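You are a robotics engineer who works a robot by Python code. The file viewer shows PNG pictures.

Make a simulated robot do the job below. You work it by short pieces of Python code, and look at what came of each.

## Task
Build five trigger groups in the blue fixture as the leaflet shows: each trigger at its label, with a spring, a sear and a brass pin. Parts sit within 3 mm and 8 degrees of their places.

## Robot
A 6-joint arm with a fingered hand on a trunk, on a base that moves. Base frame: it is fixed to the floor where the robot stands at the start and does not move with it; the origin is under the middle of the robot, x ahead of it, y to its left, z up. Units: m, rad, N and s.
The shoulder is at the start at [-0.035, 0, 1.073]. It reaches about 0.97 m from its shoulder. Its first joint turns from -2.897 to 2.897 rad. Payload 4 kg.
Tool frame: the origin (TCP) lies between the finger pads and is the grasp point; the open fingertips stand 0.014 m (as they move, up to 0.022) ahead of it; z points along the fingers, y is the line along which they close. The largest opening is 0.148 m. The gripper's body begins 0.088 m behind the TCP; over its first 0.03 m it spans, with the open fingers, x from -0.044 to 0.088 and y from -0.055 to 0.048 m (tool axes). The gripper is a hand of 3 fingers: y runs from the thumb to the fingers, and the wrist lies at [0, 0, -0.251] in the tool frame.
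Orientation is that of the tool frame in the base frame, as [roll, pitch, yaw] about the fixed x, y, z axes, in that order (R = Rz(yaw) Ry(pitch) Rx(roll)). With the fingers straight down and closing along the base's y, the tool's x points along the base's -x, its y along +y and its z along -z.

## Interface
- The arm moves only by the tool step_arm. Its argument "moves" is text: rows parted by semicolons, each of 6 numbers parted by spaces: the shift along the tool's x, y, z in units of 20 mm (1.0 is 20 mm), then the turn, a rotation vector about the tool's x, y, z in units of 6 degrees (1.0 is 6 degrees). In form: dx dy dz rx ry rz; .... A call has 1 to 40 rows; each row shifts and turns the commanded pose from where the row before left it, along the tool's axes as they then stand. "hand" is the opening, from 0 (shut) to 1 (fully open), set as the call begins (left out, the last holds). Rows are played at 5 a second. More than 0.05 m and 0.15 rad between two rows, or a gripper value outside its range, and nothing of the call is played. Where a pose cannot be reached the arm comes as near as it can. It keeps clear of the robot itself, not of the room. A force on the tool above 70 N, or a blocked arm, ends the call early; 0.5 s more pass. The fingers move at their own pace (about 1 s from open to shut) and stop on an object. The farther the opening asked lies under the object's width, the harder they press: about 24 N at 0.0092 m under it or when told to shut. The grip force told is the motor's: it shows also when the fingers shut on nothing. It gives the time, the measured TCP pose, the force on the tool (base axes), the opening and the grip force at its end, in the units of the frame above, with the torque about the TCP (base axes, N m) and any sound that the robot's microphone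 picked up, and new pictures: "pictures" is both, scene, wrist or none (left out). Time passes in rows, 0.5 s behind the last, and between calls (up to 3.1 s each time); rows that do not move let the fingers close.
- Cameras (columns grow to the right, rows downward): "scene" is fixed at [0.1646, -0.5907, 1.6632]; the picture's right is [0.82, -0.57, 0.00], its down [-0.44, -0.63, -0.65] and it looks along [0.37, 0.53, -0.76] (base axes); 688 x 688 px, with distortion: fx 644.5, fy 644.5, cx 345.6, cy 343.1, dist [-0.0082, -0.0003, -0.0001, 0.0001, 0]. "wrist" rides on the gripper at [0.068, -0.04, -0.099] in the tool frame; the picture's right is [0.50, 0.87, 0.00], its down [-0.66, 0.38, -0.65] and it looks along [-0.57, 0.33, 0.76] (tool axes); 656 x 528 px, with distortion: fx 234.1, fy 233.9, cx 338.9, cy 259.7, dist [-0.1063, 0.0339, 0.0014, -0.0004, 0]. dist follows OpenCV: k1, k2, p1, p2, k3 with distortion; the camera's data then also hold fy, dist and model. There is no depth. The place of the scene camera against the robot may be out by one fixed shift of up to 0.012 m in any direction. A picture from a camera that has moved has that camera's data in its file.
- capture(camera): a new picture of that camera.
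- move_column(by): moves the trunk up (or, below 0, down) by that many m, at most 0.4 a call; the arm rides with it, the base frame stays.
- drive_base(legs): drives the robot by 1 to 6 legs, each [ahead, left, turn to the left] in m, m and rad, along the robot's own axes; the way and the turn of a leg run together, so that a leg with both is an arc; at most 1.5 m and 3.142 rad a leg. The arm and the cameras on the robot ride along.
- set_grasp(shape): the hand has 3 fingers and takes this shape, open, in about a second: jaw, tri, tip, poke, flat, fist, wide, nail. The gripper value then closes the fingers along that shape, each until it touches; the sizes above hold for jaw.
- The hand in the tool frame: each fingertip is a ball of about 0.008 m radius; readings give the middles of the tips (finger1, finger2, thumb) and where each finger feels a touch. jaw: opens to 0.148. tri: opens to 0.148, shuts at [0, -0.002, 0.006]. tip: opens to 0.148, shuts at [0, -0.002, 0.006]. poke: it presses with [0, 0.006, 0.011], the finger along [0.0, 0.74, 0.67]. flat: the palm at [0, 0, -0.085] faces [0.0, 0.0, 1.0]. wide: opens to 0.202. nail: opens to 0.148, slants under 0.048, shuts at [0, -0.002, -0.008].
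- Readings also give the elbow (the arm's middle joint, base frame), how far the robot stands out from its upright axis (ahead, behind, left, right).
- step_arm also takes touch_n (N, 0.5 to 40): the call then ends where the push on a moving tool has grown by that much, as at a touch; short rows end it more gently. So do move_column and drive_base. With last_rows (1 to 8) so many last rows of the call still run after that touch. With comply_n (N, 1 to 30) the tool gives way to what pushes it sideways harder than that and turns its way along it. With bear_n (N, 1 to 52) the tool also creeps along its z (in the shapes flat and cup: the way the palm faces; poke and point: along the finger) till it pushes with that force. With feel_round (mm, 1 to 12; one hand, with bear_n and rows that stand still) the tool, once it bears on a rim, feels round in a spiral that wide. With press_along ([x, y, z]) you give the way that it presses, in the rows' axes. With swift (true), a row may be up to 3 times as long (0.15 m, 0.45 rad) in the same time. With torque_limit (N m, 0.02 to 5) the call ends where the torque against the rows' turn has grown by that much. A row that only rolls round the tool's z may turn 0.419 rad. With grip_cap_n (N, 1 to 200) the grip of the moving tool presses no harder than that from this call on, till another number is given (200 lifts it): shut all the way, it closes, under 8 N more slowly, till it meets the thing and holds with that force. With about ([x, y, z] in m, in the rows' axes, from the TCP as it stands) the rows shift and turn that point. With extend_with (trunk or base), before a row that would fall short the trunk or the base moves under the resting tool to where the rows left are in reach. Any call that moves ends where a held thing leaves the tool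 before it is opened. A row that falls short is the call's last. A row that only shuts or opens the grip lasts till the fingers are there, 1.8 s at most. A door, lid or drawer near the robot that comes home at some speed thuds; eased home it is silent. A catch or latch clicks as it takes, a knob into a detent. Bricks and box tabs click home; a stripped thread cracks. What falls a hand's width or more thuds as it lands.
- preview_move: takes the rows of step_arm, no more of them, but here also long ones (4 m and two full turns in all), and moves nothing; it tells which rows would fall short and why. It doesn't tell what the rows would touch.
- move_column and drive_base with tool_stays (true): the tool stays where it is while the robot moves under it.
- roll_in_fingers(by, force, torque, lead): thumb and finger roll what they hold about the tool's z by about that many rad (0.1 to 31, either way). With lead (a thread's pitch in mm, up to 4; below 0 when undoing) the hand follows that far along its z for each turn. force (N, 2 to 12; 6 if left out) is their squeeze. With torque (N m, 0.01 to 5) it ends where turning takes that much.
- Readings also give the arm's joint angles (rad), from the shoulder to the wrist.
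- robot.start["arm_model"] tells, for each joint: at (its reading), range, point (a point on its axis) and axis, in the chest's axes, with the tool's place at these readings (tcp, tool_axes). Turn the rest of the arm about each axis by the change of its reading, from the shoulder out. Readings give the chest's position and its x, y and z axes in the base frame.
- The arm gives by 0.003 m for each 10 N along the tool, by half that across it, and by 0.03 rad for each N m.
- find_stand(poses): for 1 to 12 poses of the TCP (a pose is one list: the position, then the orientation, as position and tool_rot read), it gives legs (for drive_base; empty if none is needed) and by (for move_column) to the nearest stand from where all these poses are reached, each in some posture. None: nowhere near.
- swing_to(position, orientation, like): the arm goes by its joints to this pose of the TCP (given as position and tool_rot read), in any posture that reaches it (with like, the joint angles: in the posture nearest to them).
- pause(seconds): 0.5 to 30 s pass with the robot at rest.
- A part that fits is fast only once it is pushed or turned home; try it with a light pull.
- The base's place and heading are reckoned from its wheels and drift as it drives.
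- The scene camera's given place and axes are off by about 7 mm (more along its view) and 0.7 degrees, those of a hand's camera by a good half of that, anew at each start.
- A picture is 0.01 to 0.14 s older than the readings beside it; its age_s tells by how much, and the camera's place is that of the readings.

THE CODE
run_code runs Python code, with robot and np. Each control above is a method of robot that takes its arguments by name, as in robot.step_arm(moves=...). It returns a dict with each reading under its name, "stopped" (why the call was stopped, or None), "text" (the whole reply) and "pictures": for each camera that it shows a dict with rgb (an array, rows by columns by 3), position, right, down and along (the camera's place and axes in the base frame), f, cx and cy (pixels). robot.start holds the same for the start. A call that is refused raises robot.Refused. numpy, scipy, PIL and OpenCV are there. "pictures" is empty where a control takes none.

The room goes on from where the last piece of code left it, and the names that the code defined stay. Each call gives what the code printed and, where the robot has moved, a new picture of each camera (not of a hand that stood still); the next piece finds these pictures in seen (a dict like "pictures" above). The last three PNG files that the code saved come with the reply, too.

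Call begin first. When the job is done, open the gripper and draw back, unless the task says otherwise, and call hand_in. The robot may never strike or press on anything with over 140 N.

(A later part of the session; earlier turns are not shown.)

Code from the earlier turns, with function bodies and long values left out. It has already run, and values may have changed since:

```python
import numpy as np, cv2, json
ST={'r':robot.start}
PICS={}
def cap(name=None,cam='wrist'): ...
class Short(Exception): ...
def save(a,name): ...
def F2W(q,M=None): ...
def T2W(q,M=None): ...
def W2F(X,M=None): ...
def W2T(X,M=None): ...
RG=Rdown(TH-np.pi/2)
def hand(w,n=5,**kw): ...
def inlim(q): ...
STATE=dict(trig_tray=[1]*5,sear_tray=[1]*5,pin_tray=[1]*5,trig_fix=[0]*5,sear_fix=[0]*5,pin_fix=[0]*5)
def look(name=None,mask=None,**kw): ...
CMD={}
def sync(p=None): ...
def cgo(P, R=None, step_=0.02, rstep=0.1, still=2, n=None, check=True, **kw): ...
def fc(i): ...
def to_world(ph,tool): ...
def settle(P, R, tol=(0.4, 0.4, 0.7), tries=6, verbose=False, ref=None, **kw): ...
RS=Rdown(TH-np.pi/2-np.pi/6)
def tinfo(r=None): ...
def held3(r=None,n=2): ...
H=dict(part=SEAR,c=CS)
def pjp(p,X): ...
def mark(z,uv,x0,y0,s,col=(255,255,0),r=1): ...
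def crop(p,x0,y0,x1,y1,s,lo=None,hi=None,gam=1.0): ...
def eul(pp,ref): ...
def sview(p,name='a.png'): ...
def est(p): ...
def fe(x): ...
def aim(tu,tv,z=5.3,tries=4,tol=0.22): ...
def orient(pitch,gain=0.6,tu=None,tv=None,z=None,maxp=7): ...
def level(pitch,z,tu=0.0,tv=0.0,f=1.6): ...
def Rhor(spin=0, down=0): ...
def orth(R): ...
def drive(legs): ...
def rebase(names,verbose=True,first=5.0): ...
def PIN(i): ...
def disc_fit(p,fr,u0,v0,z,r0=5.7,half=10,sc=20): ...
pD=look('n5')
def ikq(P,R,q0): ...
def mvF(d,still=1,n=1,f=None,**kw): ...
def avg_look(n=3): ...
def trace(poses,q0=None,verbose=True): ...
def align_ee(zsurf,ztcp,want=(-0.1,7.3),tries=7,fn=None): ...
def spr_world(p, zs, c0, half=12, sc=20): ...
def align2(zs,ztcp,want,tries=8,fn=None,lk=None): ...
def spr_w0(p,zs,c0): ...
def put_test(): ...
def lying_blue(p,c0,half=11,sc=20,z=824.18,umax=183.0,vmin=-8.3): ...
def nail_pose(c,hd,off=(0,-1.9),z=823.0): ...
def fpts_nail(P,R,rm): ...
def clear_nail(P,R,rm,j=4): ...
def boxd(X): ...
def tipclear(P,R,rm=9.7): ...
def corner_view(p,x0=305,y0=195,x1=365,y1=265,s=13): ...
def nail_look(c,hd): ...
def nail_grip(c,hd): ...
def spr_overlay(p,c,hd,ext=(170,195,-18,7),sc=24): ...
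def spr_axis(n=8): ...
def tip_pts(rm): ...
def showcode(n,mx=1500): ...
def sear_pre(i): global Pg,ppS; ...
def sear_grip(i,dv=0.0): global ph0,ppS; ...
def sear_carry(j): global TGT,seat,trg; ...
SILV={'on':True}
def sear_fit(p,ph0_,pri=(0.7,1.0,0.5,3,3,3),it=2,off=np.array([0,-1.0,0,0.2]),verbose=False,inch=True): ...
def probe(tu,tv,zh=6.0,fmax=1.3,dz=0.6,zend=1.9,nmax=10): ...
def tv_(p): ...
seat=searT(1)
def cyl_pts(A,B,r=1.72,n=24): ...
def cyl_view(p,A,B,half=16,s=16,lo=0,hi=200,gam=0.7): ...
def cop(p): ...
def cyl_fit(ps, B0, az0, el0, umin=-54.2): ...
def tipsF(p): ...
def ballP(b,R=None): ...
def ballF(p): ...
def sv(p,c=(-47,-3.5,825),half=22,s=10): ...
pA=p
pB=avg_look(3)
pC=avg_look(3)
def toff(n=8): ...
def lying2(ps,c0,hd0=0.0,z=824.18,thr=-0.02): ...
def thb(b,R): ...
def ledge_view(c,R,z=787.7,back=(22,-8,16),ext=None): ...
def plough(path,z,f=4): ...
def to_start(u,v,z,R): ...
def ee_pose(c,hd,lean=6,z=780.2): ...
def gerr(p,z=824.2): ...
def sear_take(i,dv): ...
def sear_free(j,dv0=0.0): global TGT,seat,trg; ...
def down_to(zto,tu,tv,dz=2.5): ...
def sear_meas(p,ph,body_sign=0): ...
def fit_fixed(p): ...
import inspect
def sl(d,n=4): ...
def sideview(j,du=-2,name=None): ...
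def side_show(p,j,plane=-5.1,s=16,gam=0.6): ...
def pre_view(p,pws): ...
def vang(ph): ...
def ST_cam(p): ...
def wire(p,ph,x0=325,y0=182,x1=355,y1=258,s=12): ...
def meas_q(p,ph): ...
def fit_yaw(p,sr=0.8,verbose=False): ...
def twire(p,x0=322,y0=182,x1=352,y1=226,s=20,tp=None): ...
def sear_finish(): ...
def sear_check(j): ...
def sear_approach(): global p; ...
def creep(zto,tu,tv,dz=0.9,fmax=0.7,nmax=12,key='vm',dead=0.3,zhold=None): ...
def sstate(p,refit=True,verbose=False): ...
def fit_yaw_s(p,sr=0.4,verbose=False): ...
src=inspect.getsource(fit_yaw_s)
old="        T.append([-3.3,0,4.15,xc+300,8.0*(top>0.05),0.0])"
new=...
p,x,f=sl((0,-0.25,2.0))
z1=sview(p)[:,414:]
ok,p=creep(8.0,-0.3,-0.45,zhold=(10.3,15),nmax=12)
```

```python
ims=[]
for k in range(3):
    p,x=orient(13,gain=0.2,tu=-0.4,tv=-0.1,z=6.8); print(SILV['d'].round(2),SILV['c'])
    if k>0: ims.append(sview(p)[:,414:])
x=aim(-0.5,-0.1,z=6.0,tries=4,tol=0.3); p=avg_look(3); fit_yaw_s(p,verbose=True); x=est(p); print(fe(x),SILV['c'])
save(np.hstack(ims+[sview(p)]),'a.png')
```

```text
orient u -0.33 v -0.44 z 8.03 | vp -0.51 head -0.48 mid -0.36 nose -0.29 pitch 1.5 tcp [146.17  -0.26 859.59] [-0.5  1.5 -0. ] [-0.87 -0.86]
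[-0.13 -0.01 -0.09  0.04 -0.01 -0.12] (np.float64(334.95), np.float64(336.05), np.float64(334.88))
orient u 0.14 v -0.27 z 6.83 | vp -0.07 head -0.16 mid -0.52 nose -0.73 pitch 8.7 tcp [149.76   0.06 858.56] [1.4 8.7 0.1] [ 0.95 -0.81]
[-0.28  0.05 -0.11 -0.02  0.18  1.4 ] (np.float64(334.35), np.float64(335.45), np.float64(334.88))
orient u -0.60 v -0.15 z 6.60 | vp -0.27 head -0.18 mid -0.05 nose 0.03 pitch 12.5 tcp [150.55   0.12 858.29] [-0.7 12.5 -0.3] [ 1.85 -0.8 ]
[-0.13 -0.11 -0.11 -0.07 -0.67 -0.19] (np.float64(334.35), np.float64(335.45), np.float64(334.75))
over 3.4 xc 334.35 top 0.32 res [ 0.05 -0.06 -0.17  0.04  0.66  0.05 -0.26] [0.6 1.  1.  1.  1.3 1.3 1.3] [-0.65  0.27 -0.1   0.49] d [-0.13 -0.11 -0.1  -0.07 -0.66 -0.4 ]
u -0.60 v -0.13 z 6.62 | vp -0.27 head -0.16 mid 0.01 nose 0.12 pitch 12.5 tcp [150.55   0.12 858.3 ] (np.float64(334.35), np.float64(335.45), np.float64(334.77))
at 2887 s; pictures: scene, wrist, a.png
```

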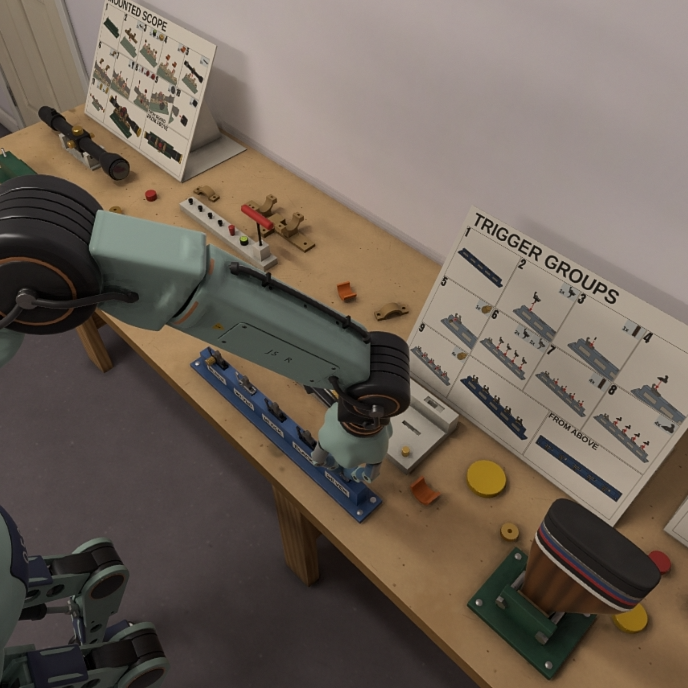

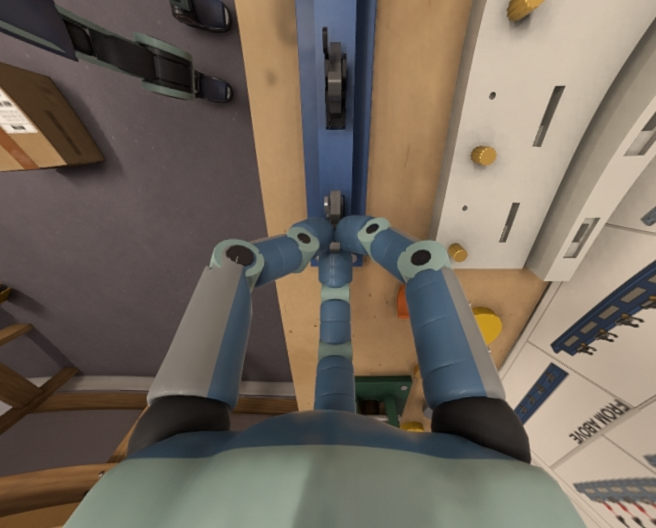

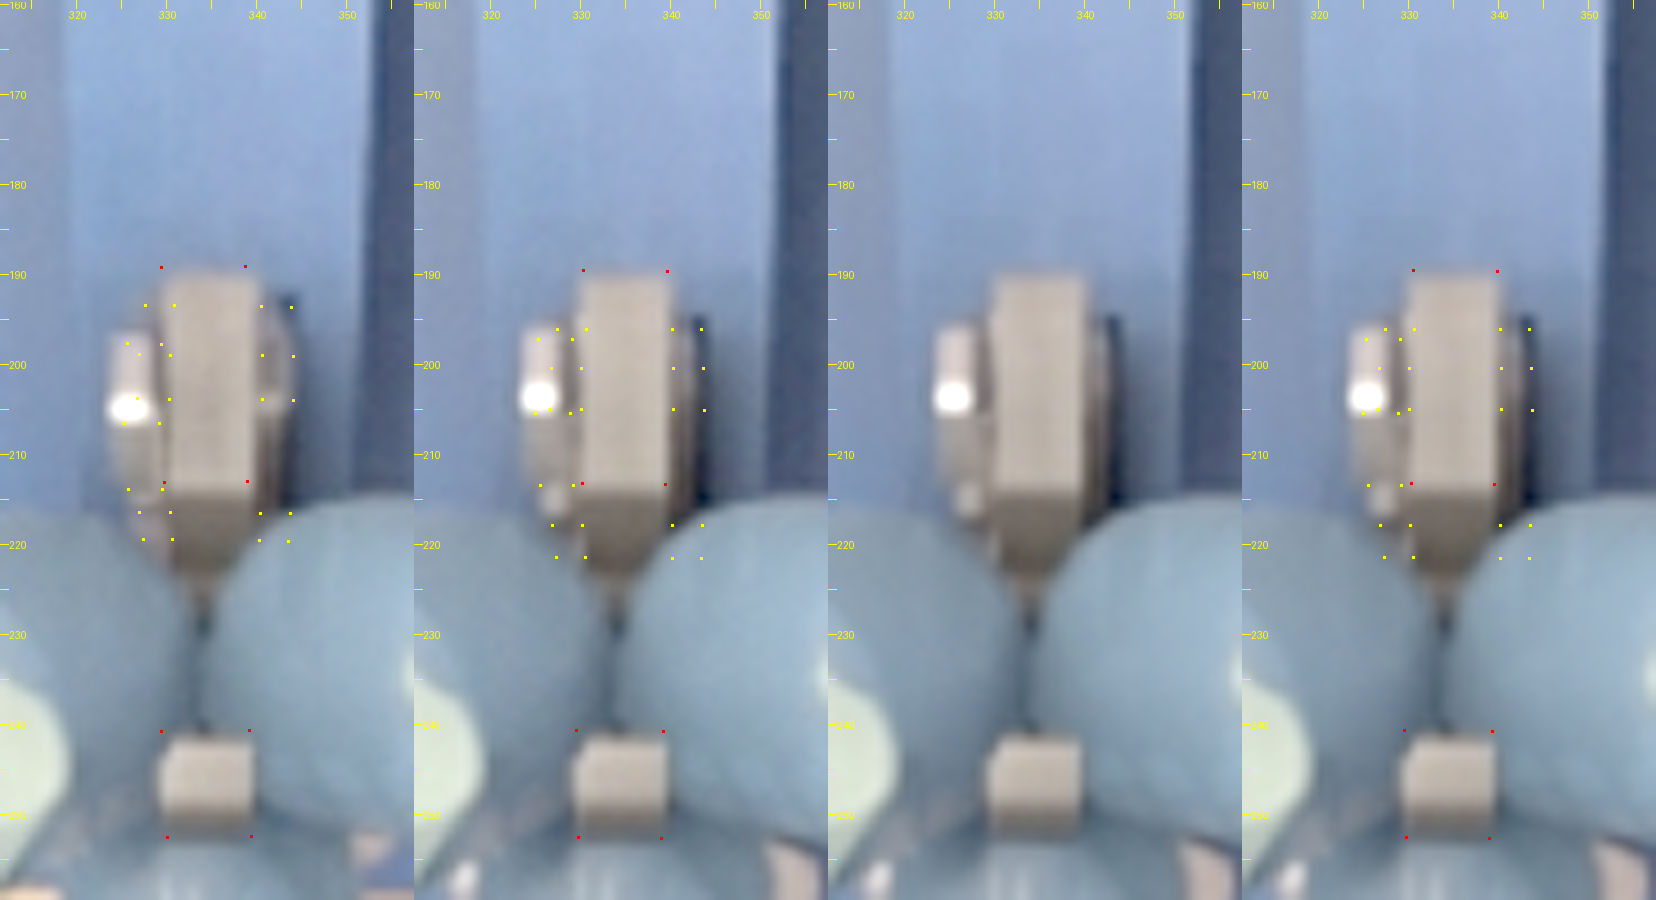

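```python
ok,p=creep(2.5,-0.5,-0.3,dz=0.6,key='vp',zhold=(3.9,5.6)); print(ok); save(sview(p),'a.png')
```

```text
True u -0.19 z 5.32 vp -0.22 vm 0.02 vn 0.13 vh -0.14 pitch 12.5 tcp [150.99   0.14 857.01] [-0.2 -0.  -0.1] [-0.7 -0.3]
True u -0.05 z 5.34 vp -0.41 vm -0.32 vn -0.29 vh -0.37 pitch 12.0 tcp [151.02   0.14 857.03] [-0.   0.2  0. ] [-1.3  0.2]
True u -0.22 z 4.11 vp -0.42 vm 0.06 vn 0.30 vh -0.35 pitch 12.3 tcp [150.87   0.03 855.82] [-0.3 -0.2  0.1] [-0.8 -1.1]
True u -0.25 z 4.09 vp -0.44 vm 0.06 vn 0.30 vh -0.36 pitch 12.5 tcp [150.88   0.04 855.8 ] [-0.3 -0.1 -0.2] [-0.7 -1.2]
True u -0.10 z 4.14 vp 0.14 vm 0.42 vn 0.55 vh 0.19 pitch 13.2 tcp [150.89   0.05 855.81] [-0.3 -0.1 -0.1] [-0.  -0.4]
True u -1.50 z 3.24 vp 0.24 vm 0.66 vn 0.87 vh 0.31 pitch 13.3 tcp [149.55   0.13 854.89] [-0.1  0.   0.1] [ 0.2 -0.9]
True u -0.41 z 2.48 vp -0.47 vm -0.17 vn -0.05 vh -0.38 pitch 13.2 tcp [150.6   -0.52 854.16] [-0.3  0.2  0.4] [-0.  -0.5]
True
at 2899 s; pictures: scene, wrist, a.png
```

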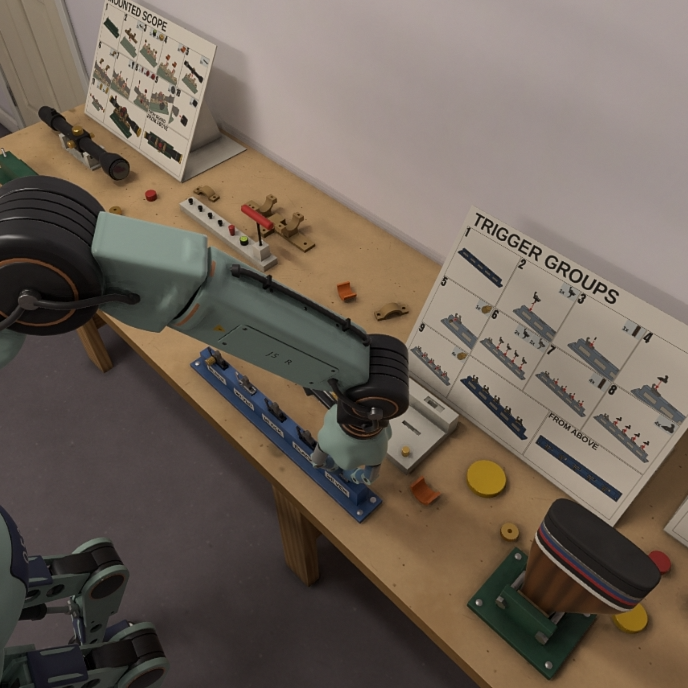

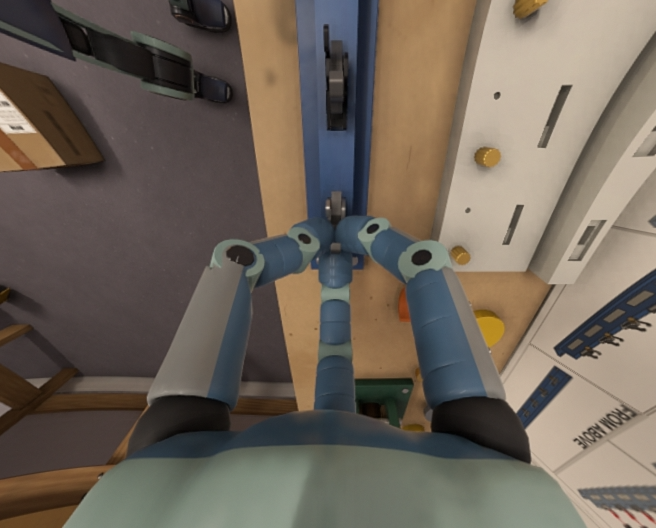

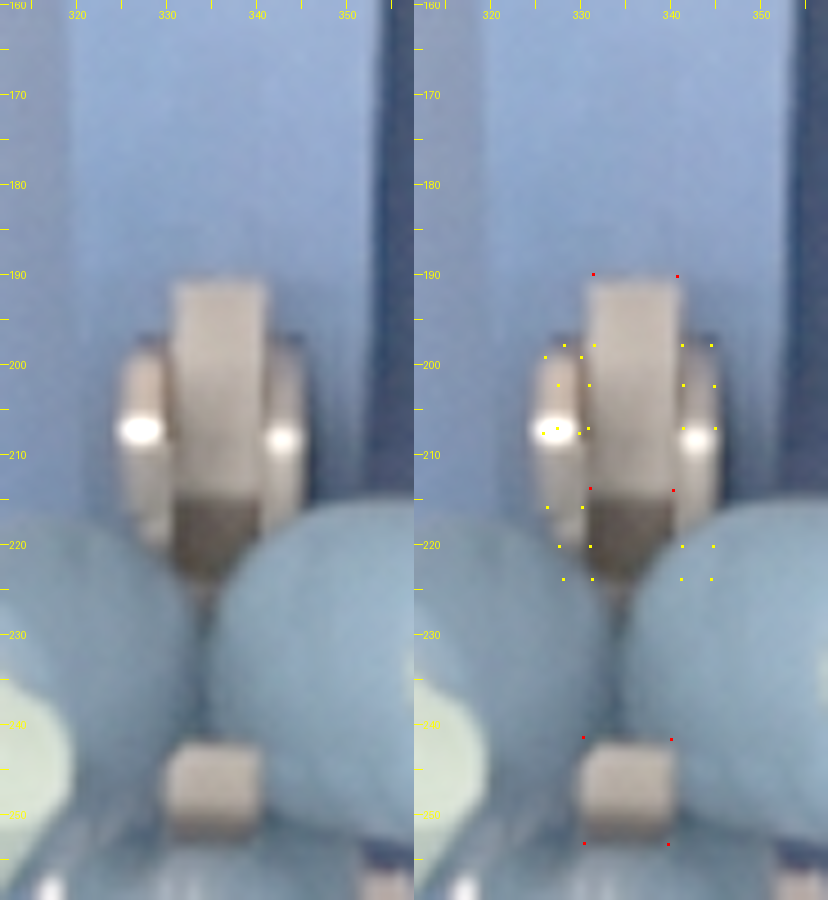

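```python
ims=[]
for pit,z in [(8.5,2.0),(4.5,1.5),(1,1.0)]:
    ok,p,x=level(pit,z,tu=0.0,tv=-0.1); ims.append(sview(p)[:,414:]); print(SILV['d'].round(2))
    if not ok: break
save(np.hstack(ims),'a.png')
```

```text
level free u -1.16 v 0.17 z 1.21 | vp 0.07 head 0.12 mid 0.29 nose 0.39 pitch 8.8 tcp [147.91  -0.09 852.92] [-0.24 -0.02 -0.49]
[ 0.29  0.39 -0.   -0.    0.01 -0.57]
level free u -0.36 v -0.34 z 1.94 | vp -0.67 head -0.49 mid 0.03 nose 0.34 pitch 4.5 tcp [146.82  -0.36 853.58] [-0.14  0.08 -0.09]
[ 0.41  0.01 -0.01  0.03  0.12 -2.06]
level free u 0.01 v -0.52 z 1.22 | vp -0.59 head -0.56 mid -0.45 nose -0.38 pitch 2.0 tcp [146.17  -0.36 852.67] [-0.35 -0.26 -0.05]
[ 0.26  0.    0.04  0.04  0.91 -0.32]
at 2906 s; pictures: scene, wrist, a.png
```

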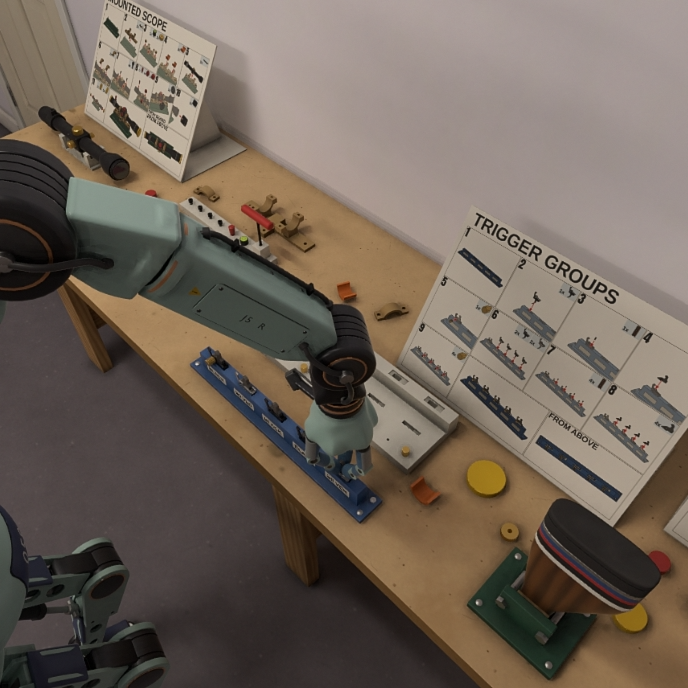

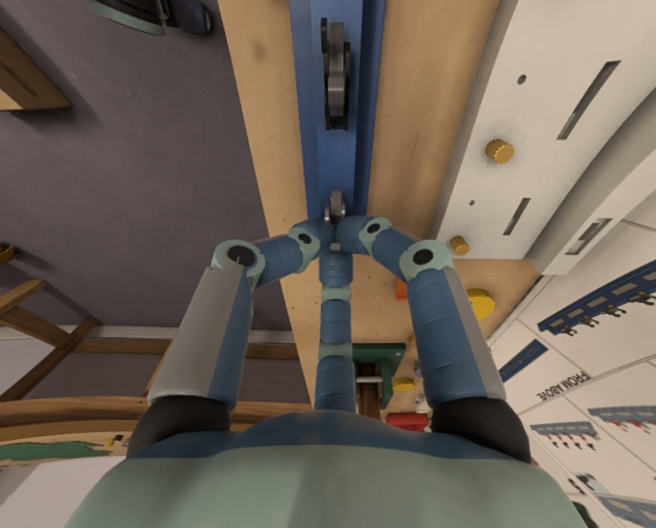

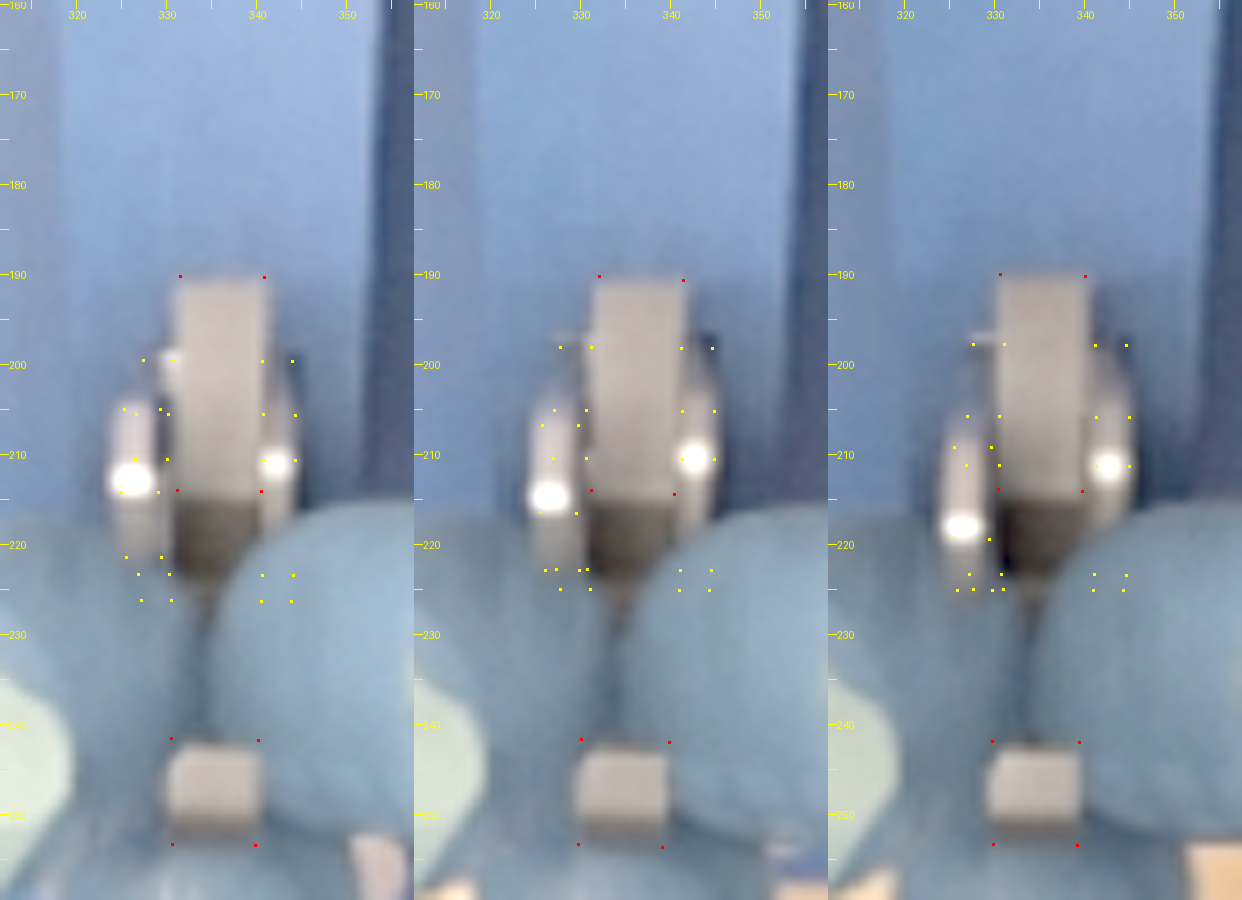

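```python
p,x,f=sl((0,0.1,-0.45))
sear_finish()
if ST['r']['width']>0.012: sear_check(4)
```

```text
(0, 0.1, -0.45) True u 0.13 v -0.19 z 1.16 pitch 1.3 tcp [146.13  -0.34 852.61] [-0.02  0.23 -0.29] [-0.81 -0.53]
(np.float64(-0.04781315123196972), np.float64(0.0756833098392461), -0.45) True u 0.38 v 0.18 z 0.53 pitch 0.3 tcp [146.28   0.04 851.97] [ 0.08  0.08 -0.23] [-0.39  0.03]
(np.float64(-0.18854981013774275), np.float64(-0.07149586924978826), -0.45) True u -0.20 v 0.91 z 0.57 pitch 0.3 tcp [145.78   0.8  852.05] [ 0.19 -0.06 -0.2 ] [-0.96  0.09]
(np.float64(0.09952885148539359), np.float64(-0.2), -0.45) True u 0.41 v 0.16 z -0.18 pitch 0.1 tcp [146.44   0.05 851.32] [ 0.    0.19 -0.14] [-1.12  0.01]
t 2914.4 r [12.9 12.7 13.2] w 9.1 gf 0.1 touch None None
t 2915.2 r [15.4 16.  16.4] w 14.7 gf 0.0 touch None None
True
[ 0.7   0.06 -0.83] [-1.  -3.1  0.2] 117.5
at 2922 s; pictures: scene, wrist, a.png, b.png
```

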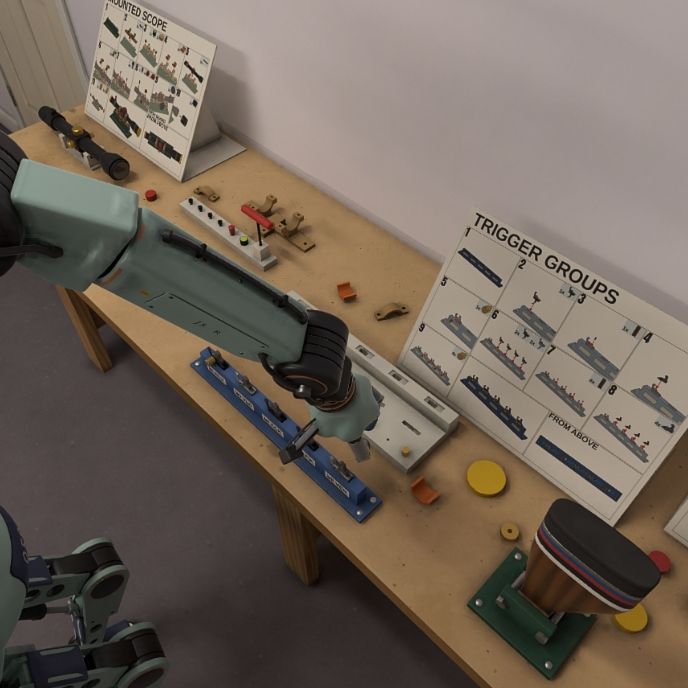

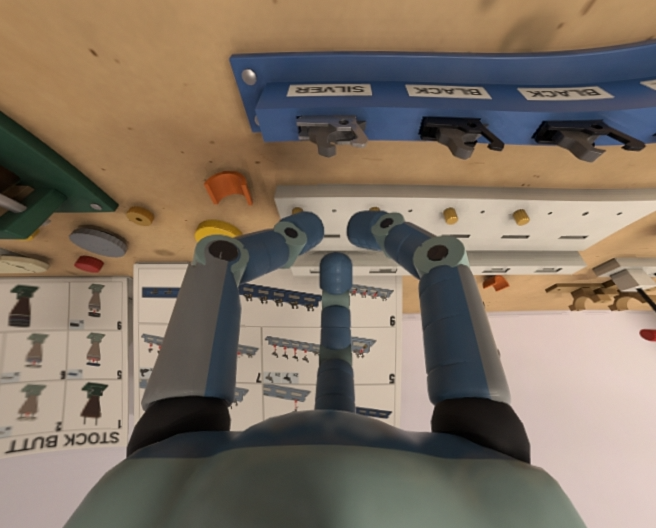

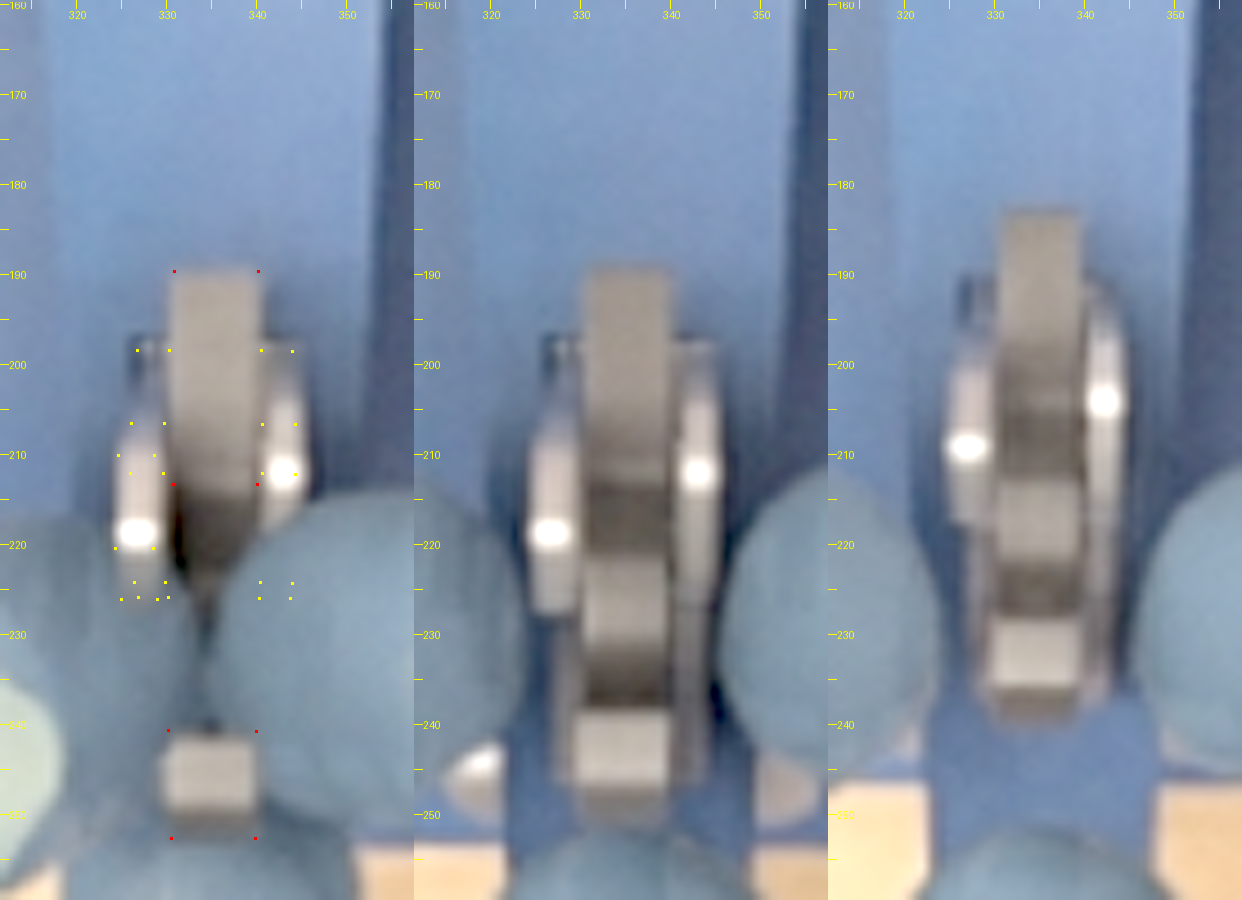

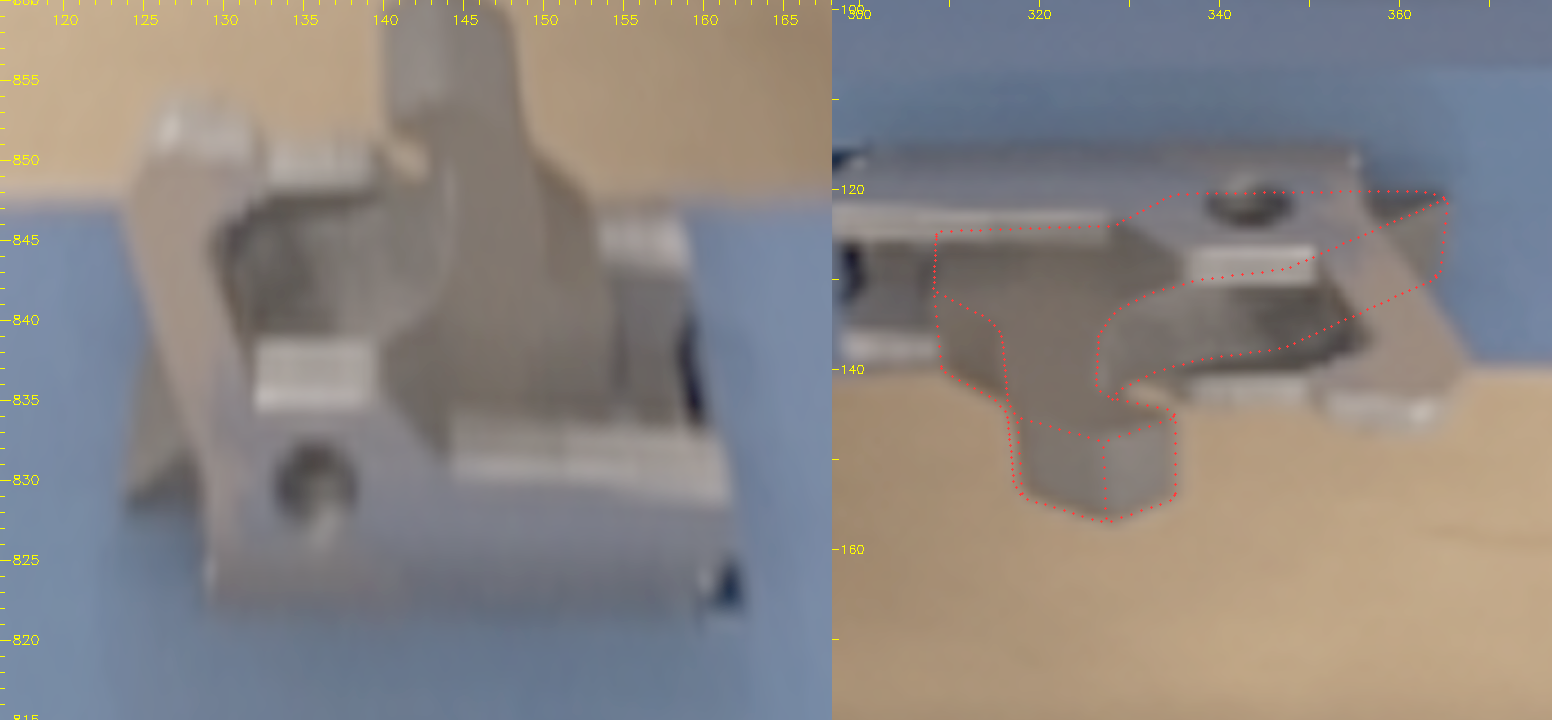

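```python
RP=orth(Rhor(-60,0))
bx=ST['r']['robot x, y, heading']; print(bx)
def plan_pin(j,sh,verbose=False):
    s=np.array([sh[0],sh[1],0]); hu=fc(j)-7.7
    pk=T2W((*PIN(j),813.2))
    seq=[(pk+[0,0,0.06],RS),(pk,RS),(pk+[0,0,0.10],RS),(F2W((hu,10,930)),orth(Rhor(-75,85)))]
    seq+=[(F2W((hu,v_,z_)),orth(Rhor(sp_,d_))) for sp_,d_,v_,z_ in [(-60,65,0,930),(-60,45,-20,925),(-60,25,-40,910),(-60,5,-55,880)]]+[(F2W((hu,-55,829)),RP),(F2W((hu,-25,829)),RP)]
    seq=[(P-s,R) for P,R in seq]
    q,e=ikq(*seq[0],np.array([0.2,0.9,0,0.9,0,1.1,0.1])); out=[]; ok=e<1e-4 and inlim(q); m5=9; qs=[]
    for a,b in zip(seq[:-1],seq[1:]):
        q,o=trace([a,b],q,verbose=verbose); ok&=o; m5=min(m5,abs(q[5])); qs.append(q)
    qs=np.array(qs)
    return bool(ok),round(m5,2),qs[0].round(2),qs[-2].round(2)
for j in (4,3,2,1):
    for sh in [(-0.05,0),(-0.09,0),(-0.13,0),(-0.09,0.08),(-0.09,0.16)]:
        print(j,sh,*plan_pin(j,sh))
```

```text
[-0.0567, -0.001, -0.007]
4 (-0.05, 0) True 0.54 [0.32 1.1  0.   0.66 0.06 1.21 0.  ] [ 0.7   1.06  0.    2.06  2.26  1.72 -2.11]
4 (-0.09, 0) False 0.54 [0.3  1.32 0.   0.21 0.05 1.4  0.03] [ 0.64  1.06  0.    1.97  2.33  1.66 -2.04]
4 (-0.13, 0) False 0.51 [0.29 1.32 0.   0.21 0.05 1.31 0.05] [ 0.59  1.07  0.    1.87  2.39  1.59 -1.98]
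4 (-0.09, 0.08) False 0.89 [ 0.4   1.33  0.    0.21  0.07  1.33 -0.07] [ 0.77  2.6   0.   -1.37  1.53  0.94 -0.26]
4 (-0.09, 0.16) False 1.0 [ 0.5   1.34  0.    0.21  0.08  1.24 -0.16] [ 0.88  2.45  0.   -1.14  1.62  1.04 -0.36]
3 (-0.05, 0) True 0.43 [0.22 0.95 0.   0.97 0.04 1.05 0.1 ] [ 0.56  1.06  0.    2.21  2.38  1.83 -2.22]
3 (-0.09, 0) True 0.47 [0.21 1.14 0.   0.58 0.04 1.25 0.12] [ 0.5   1.05  0.    2.12  2.45  1.76 -2.14]
3 (-0.13, 0) False 0.62 [0.2  1.32 0.   0.21 0.03 1.38 0.14] [ 0.46  2.75  0.   -1.6   1.29  0.66 -0.08]
3 (-0.09, 0.08) False 0.57 [0.32 1.32 0.   0.21 0.05 1.43 0.02] [ 0.67  1.06  0.    1.98  2.29  1.67 -2.05]
3 (-0.09, 0.16) False 0.92 [ 0.42  1.33  0.    0.21  0.07  1.36 -0.08] [ 0.81  2.61  0.   -1.37  1.54  0.97 -0.26]
2 (-0.05, 0) True 0.33 [0.11 0.87 0.   1.14 0.02 0.96 0.22] [ 0.38  1.08  0.    2.33  2.54  1.96 -2.28]
2 (-0.09, 0) True 0.38 [0.11 1.   0.   0.86 0.02 1.11 0.23] [ 0.34  1.05  0.    2.24  2.61  1.86 -2.2 ]
2 (-0.13, 0) False 0.36 [0.1  1.31 0.   0.21 0.02 1.44 0.24] [ 0.3   1.03  0.    2.14  2.66  1.76 -2.14]
2 (-0.09, 0.08) True 0.47 [0.22 1.07 0.   0.73 0.04 1.18 0.11] [ 0.54  1.05  0.    2.14  2.41  1.77 -2.16]
2 (-0.09, 0.16) False 0.83 [0.33 1.24 0.   0.39 0.06 1.36 0.  ] [ 0.71  2.75  0.   -1.57  1.46  0.88 -0.19]
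1 (-0.05, 0) False 0.25 [-0.01  0.82  0.    1.25 -0.    0.91  0.35] [ 0.15  1.11  0.    2.4   2.77  2.08 -2.26]
1 (-0.09, 0) False 0.31 [-0.01  0.94  0.    1.   -0.    1.04  0.35] [ 0.13  1.06  0.    2.31  2.81  1.96 -2.2 ]
1 (-0.13, 0) False 0.31 [-0.01  1.12  0.    0.62 -0.    1.24  0.35] [ 0.11  1.03  0.    2.21  2.84  1.84 -2.16]
1 (-0.09, 0.08) True 0.37 [0.12 0.95 0.   0.96 0.02 1.06 0.22] [ 0.37  1.06  0.    2.26  2.56  1.88 -2.22]
1 (-0.09, 0.16) True 0.47 [0.23 1.01 0.   0.85 0.04 1.12 0.09] [ 0.58  1.06  0.    2.15  2.37  1.78 -2.17]
at 2922 s; pictures: none, as the robot has not moved
```

```python
cgo(F2W((fc(3)+10,60,915)),RG,still=2)
drive([[-0.05,0,0]])
cap('rb2'); rebase(['rb2'],verbose=False); sync()
p=look(); print(p['q'],W2F(p['tool'][0]).round(1))
ims=[crop(PICS[n],312,188,362,262,8,gam=0.55,lo=0,hi=190) for n in ('n5','o2','o3','o6')]
save(np.hstack(ims),'a.png'); save(PICS['o2']['rgb'],'b.png')
```

```text
position: [0.4182, -0.1314, 0.9176]
    robot x, y, heading: [-0.1093, -0.0011, -0.004]
    chest position: [-0.1726, 0.0018, 1.0776]
    chest axes: [[0.9858, -0.0057, -0.1678], [0.0058, 1.0, 0.0], [0.1678, -0.001, 0.9858]]
BASE [ 0.0013 -0.0014  0.    ] [0.     0.     0.0024]
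{'n': 612, 'inl': 0.94, 'd': [0.0, -0.0, 0.1, 0.1, -0.3, -0.2], 'sd': [0.18, 0.28, 0.26]} [ 72.4   9.7 917.3]
at 2926 s; pictures: scene, wrist, a.png, b.png
```

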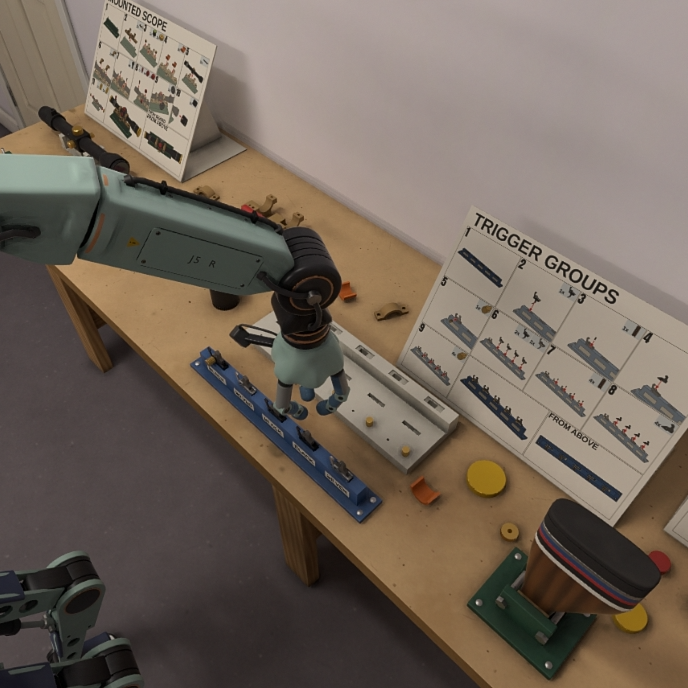

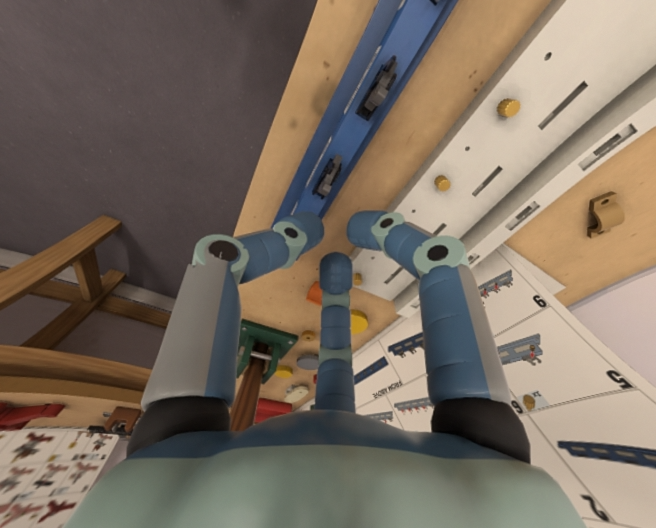

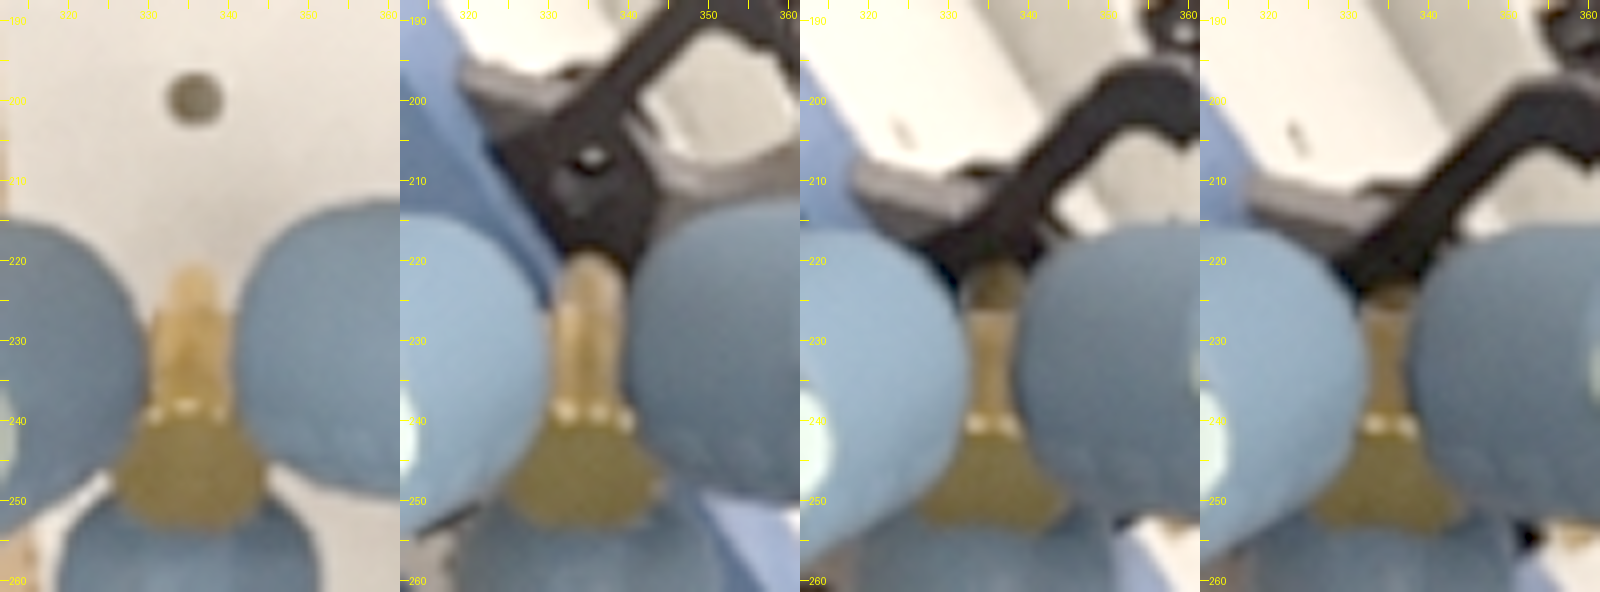

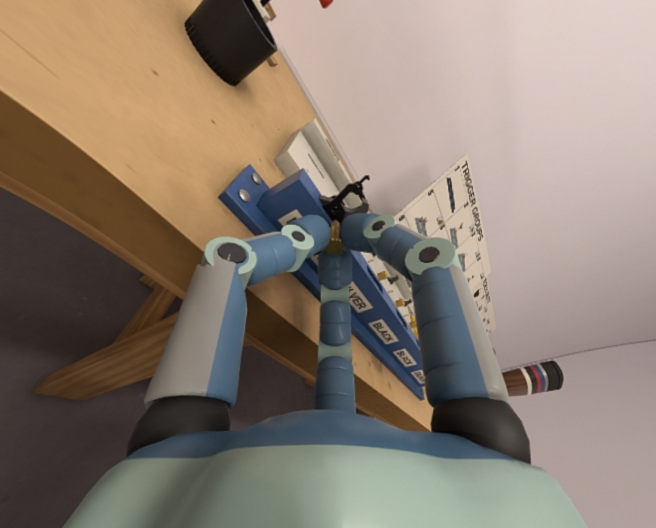

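```python
def pin_pre(i):
    cgo(np.r_[CMD['P'][:2],max(CMD['P'][2],0.89)],still=0)
    cgo(T2W((PIN(i)[0]+(50 if i<4 else 20),18,895)),RS,still=0,hand=0.16,step_=0.025)
    cgo(T2W((PIN(i)[0]+(50 if i<4 else 20),18,860)),RS,still=2)
    p=avg_look(2); x1,im1=disc_fit(p,T2W,*PIN(i),809.5); print(W2T(p['tool'][0]).round(1),p['q'],x1.round(2),PIN(i))
    p,e=settle(T2W((*x1[:2],836)),RS,tol=(0.5,0.5,1.5),tries=3); p=avg_look(2)
    x2,im2=disc_fit(p,T2W,*PIN(i),809.5); print(W2T(p['tool'][0]).round(1),p['q'],x2.round(2))
    t=np.linspace(0,6.283,24); z=crop(p,312,195,362,262,6,gam=0.7,lo=0,hi=230)
    z=mark(z,pjp(p,np.array([T2W((x1[0]+5.7*np.cos(a),x1[1]+5.7*np.sin(a),809.5)) for a in t])),312,195,6,r=1,col=(255,0,0))
    save(np.hstack([im1,im2,z[:400]]),'a.png'); return x1[:2],x2[:2]
x1,x2=pin_pre(4)
```

```text
[196.   16.8 859.3] {'n': 328, 'inl': 0.86, 'd': [0.2, 0.9, 1.1, 0.7, -0.3, 0.5], 'sd': [0.12, 0.14, 0.13]} [174.72  18.03   5.47] [175.1028  18.    ]
[175.4  17.9 835.4] {'n': 267, 'inl': 0.83, 'd': [-0.1, 0.8, 0.1, 0.4, 0.2, 0.1], 'sd': [0.12, 0.14, 0.11]} [174.56  17.96   5.46]
at 2932 s; pictures: scene, wrist, a.png
```

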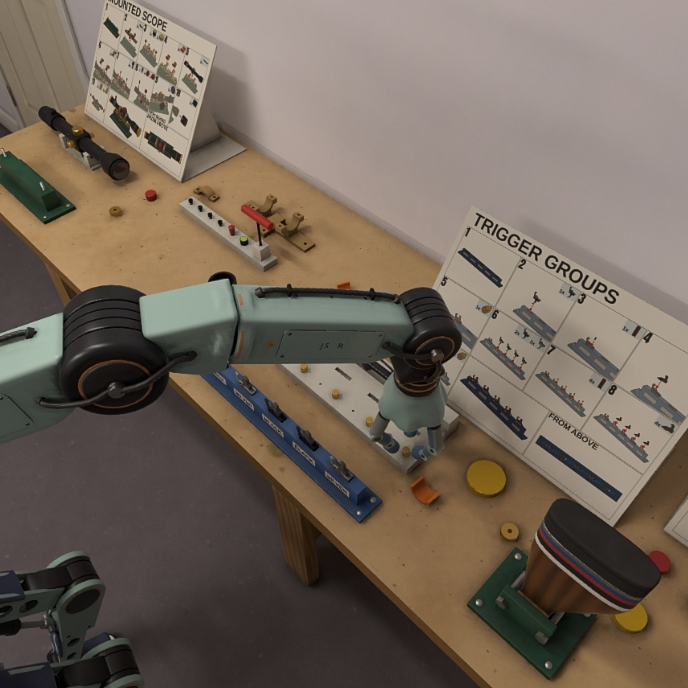

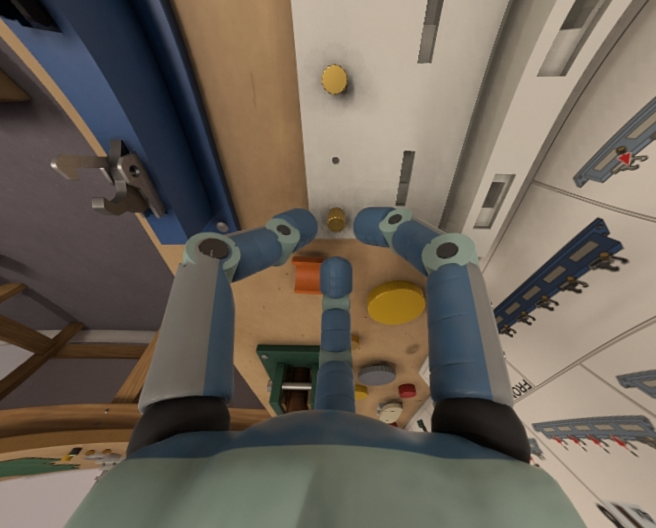

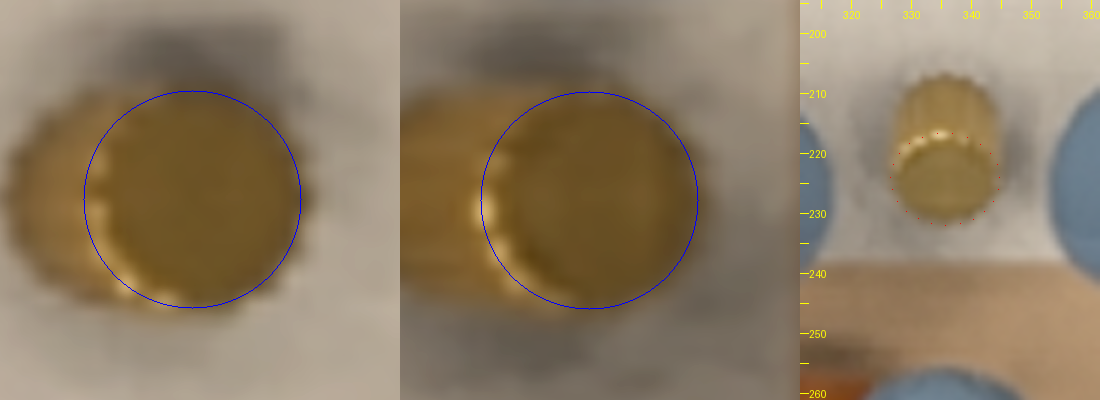

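```python
def pin_take(i,PU):
    global pA,pB,pC,pD
    settle(T2W((*PU,830)),RS,tol=(0.5,0.5,1.5),tries=3)
    try: cgo(CMD['P']+np.array([0,0,-0.0165]),CMD['R'],step_=0.004,still=2,touch_n=1.5)
    except Short: print('touch'); sync()
    try: settle(T2W((*PU,813.2)),RS,verbose=True,tries=4,tol=(0.5,0.5,0.6))
    except Short: print('touch'); sync()
    pA=look(); print(W2T(pA['tool'][0]).round(2),tinfo())
    hand(0.0,6,grip_cap_n=5); print(tinfo()); pB=look(); print(W2T(pB['tool'][0]).round(2))
    assert held3(n=3)
    ok=mvF((0,0,6),n=3,still=1,f=3); print(ok,tinfo())
    if ok: ok=mvF((0,0,16),n=4,still=1,f=3); print(ok,tinfo())
    pC=look()
    if ok:
        STATE['pin_tray'][i]=0
        mvF((0,0,20),n=3,still=2); pD=avg_look(3); print(tinfo())
    save(np.hstack([crop(q,312,188,362,262,8,gam=0.6,lo=0,hi=210) for q in (pB,pC,pD,PICS['n5'])]),'a.png')
pin_take(4,(174.9,18.0))
```

```text
e [ 0.09  0.35 -0.15] [-4.4 -0.9  1.7] 0.81 [-0.16, 0.51, 0.51]
[174.99  18.36 813.05] t 2936.4 r [19.2 19.7 19.5] w 23.5 gf 0.2 touch None
t 2938.2 r [12.1 11.8 12.3] w 8.5 gf 5.0 touch [[4.7, 2.6, 6.9], [-5.5, 2.9, 5.8], [-1.1, -5.4, 5.6]]
[175.    18.39 812.93]
True t 2939.2 r [12.1 11.8 12.3] w 8.5 gf 5.2 touch [[5.0, 3.4, 5.7], [-5.1, 2.6, 6.1], [0.5, -5.9, 6.4]]
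True t 2940.4 r [12.1 11.8 12.3] w 8.5 gf 5.1 touch [[5.6, 3.6, 5.7], [-4.9, 2.5, 6.1], [-0.1, -5.9, 6.5]]
t 2941.5 r [12.1 11.8 12.3] w 8.5 gf 5.4 touch [[4.4, 3.1, 6.6], [-5.3, 3.0, 5.7], [0.4, -6.4, 6.3]]
at 2942 s; pictures: scene, wrist, a.png
```

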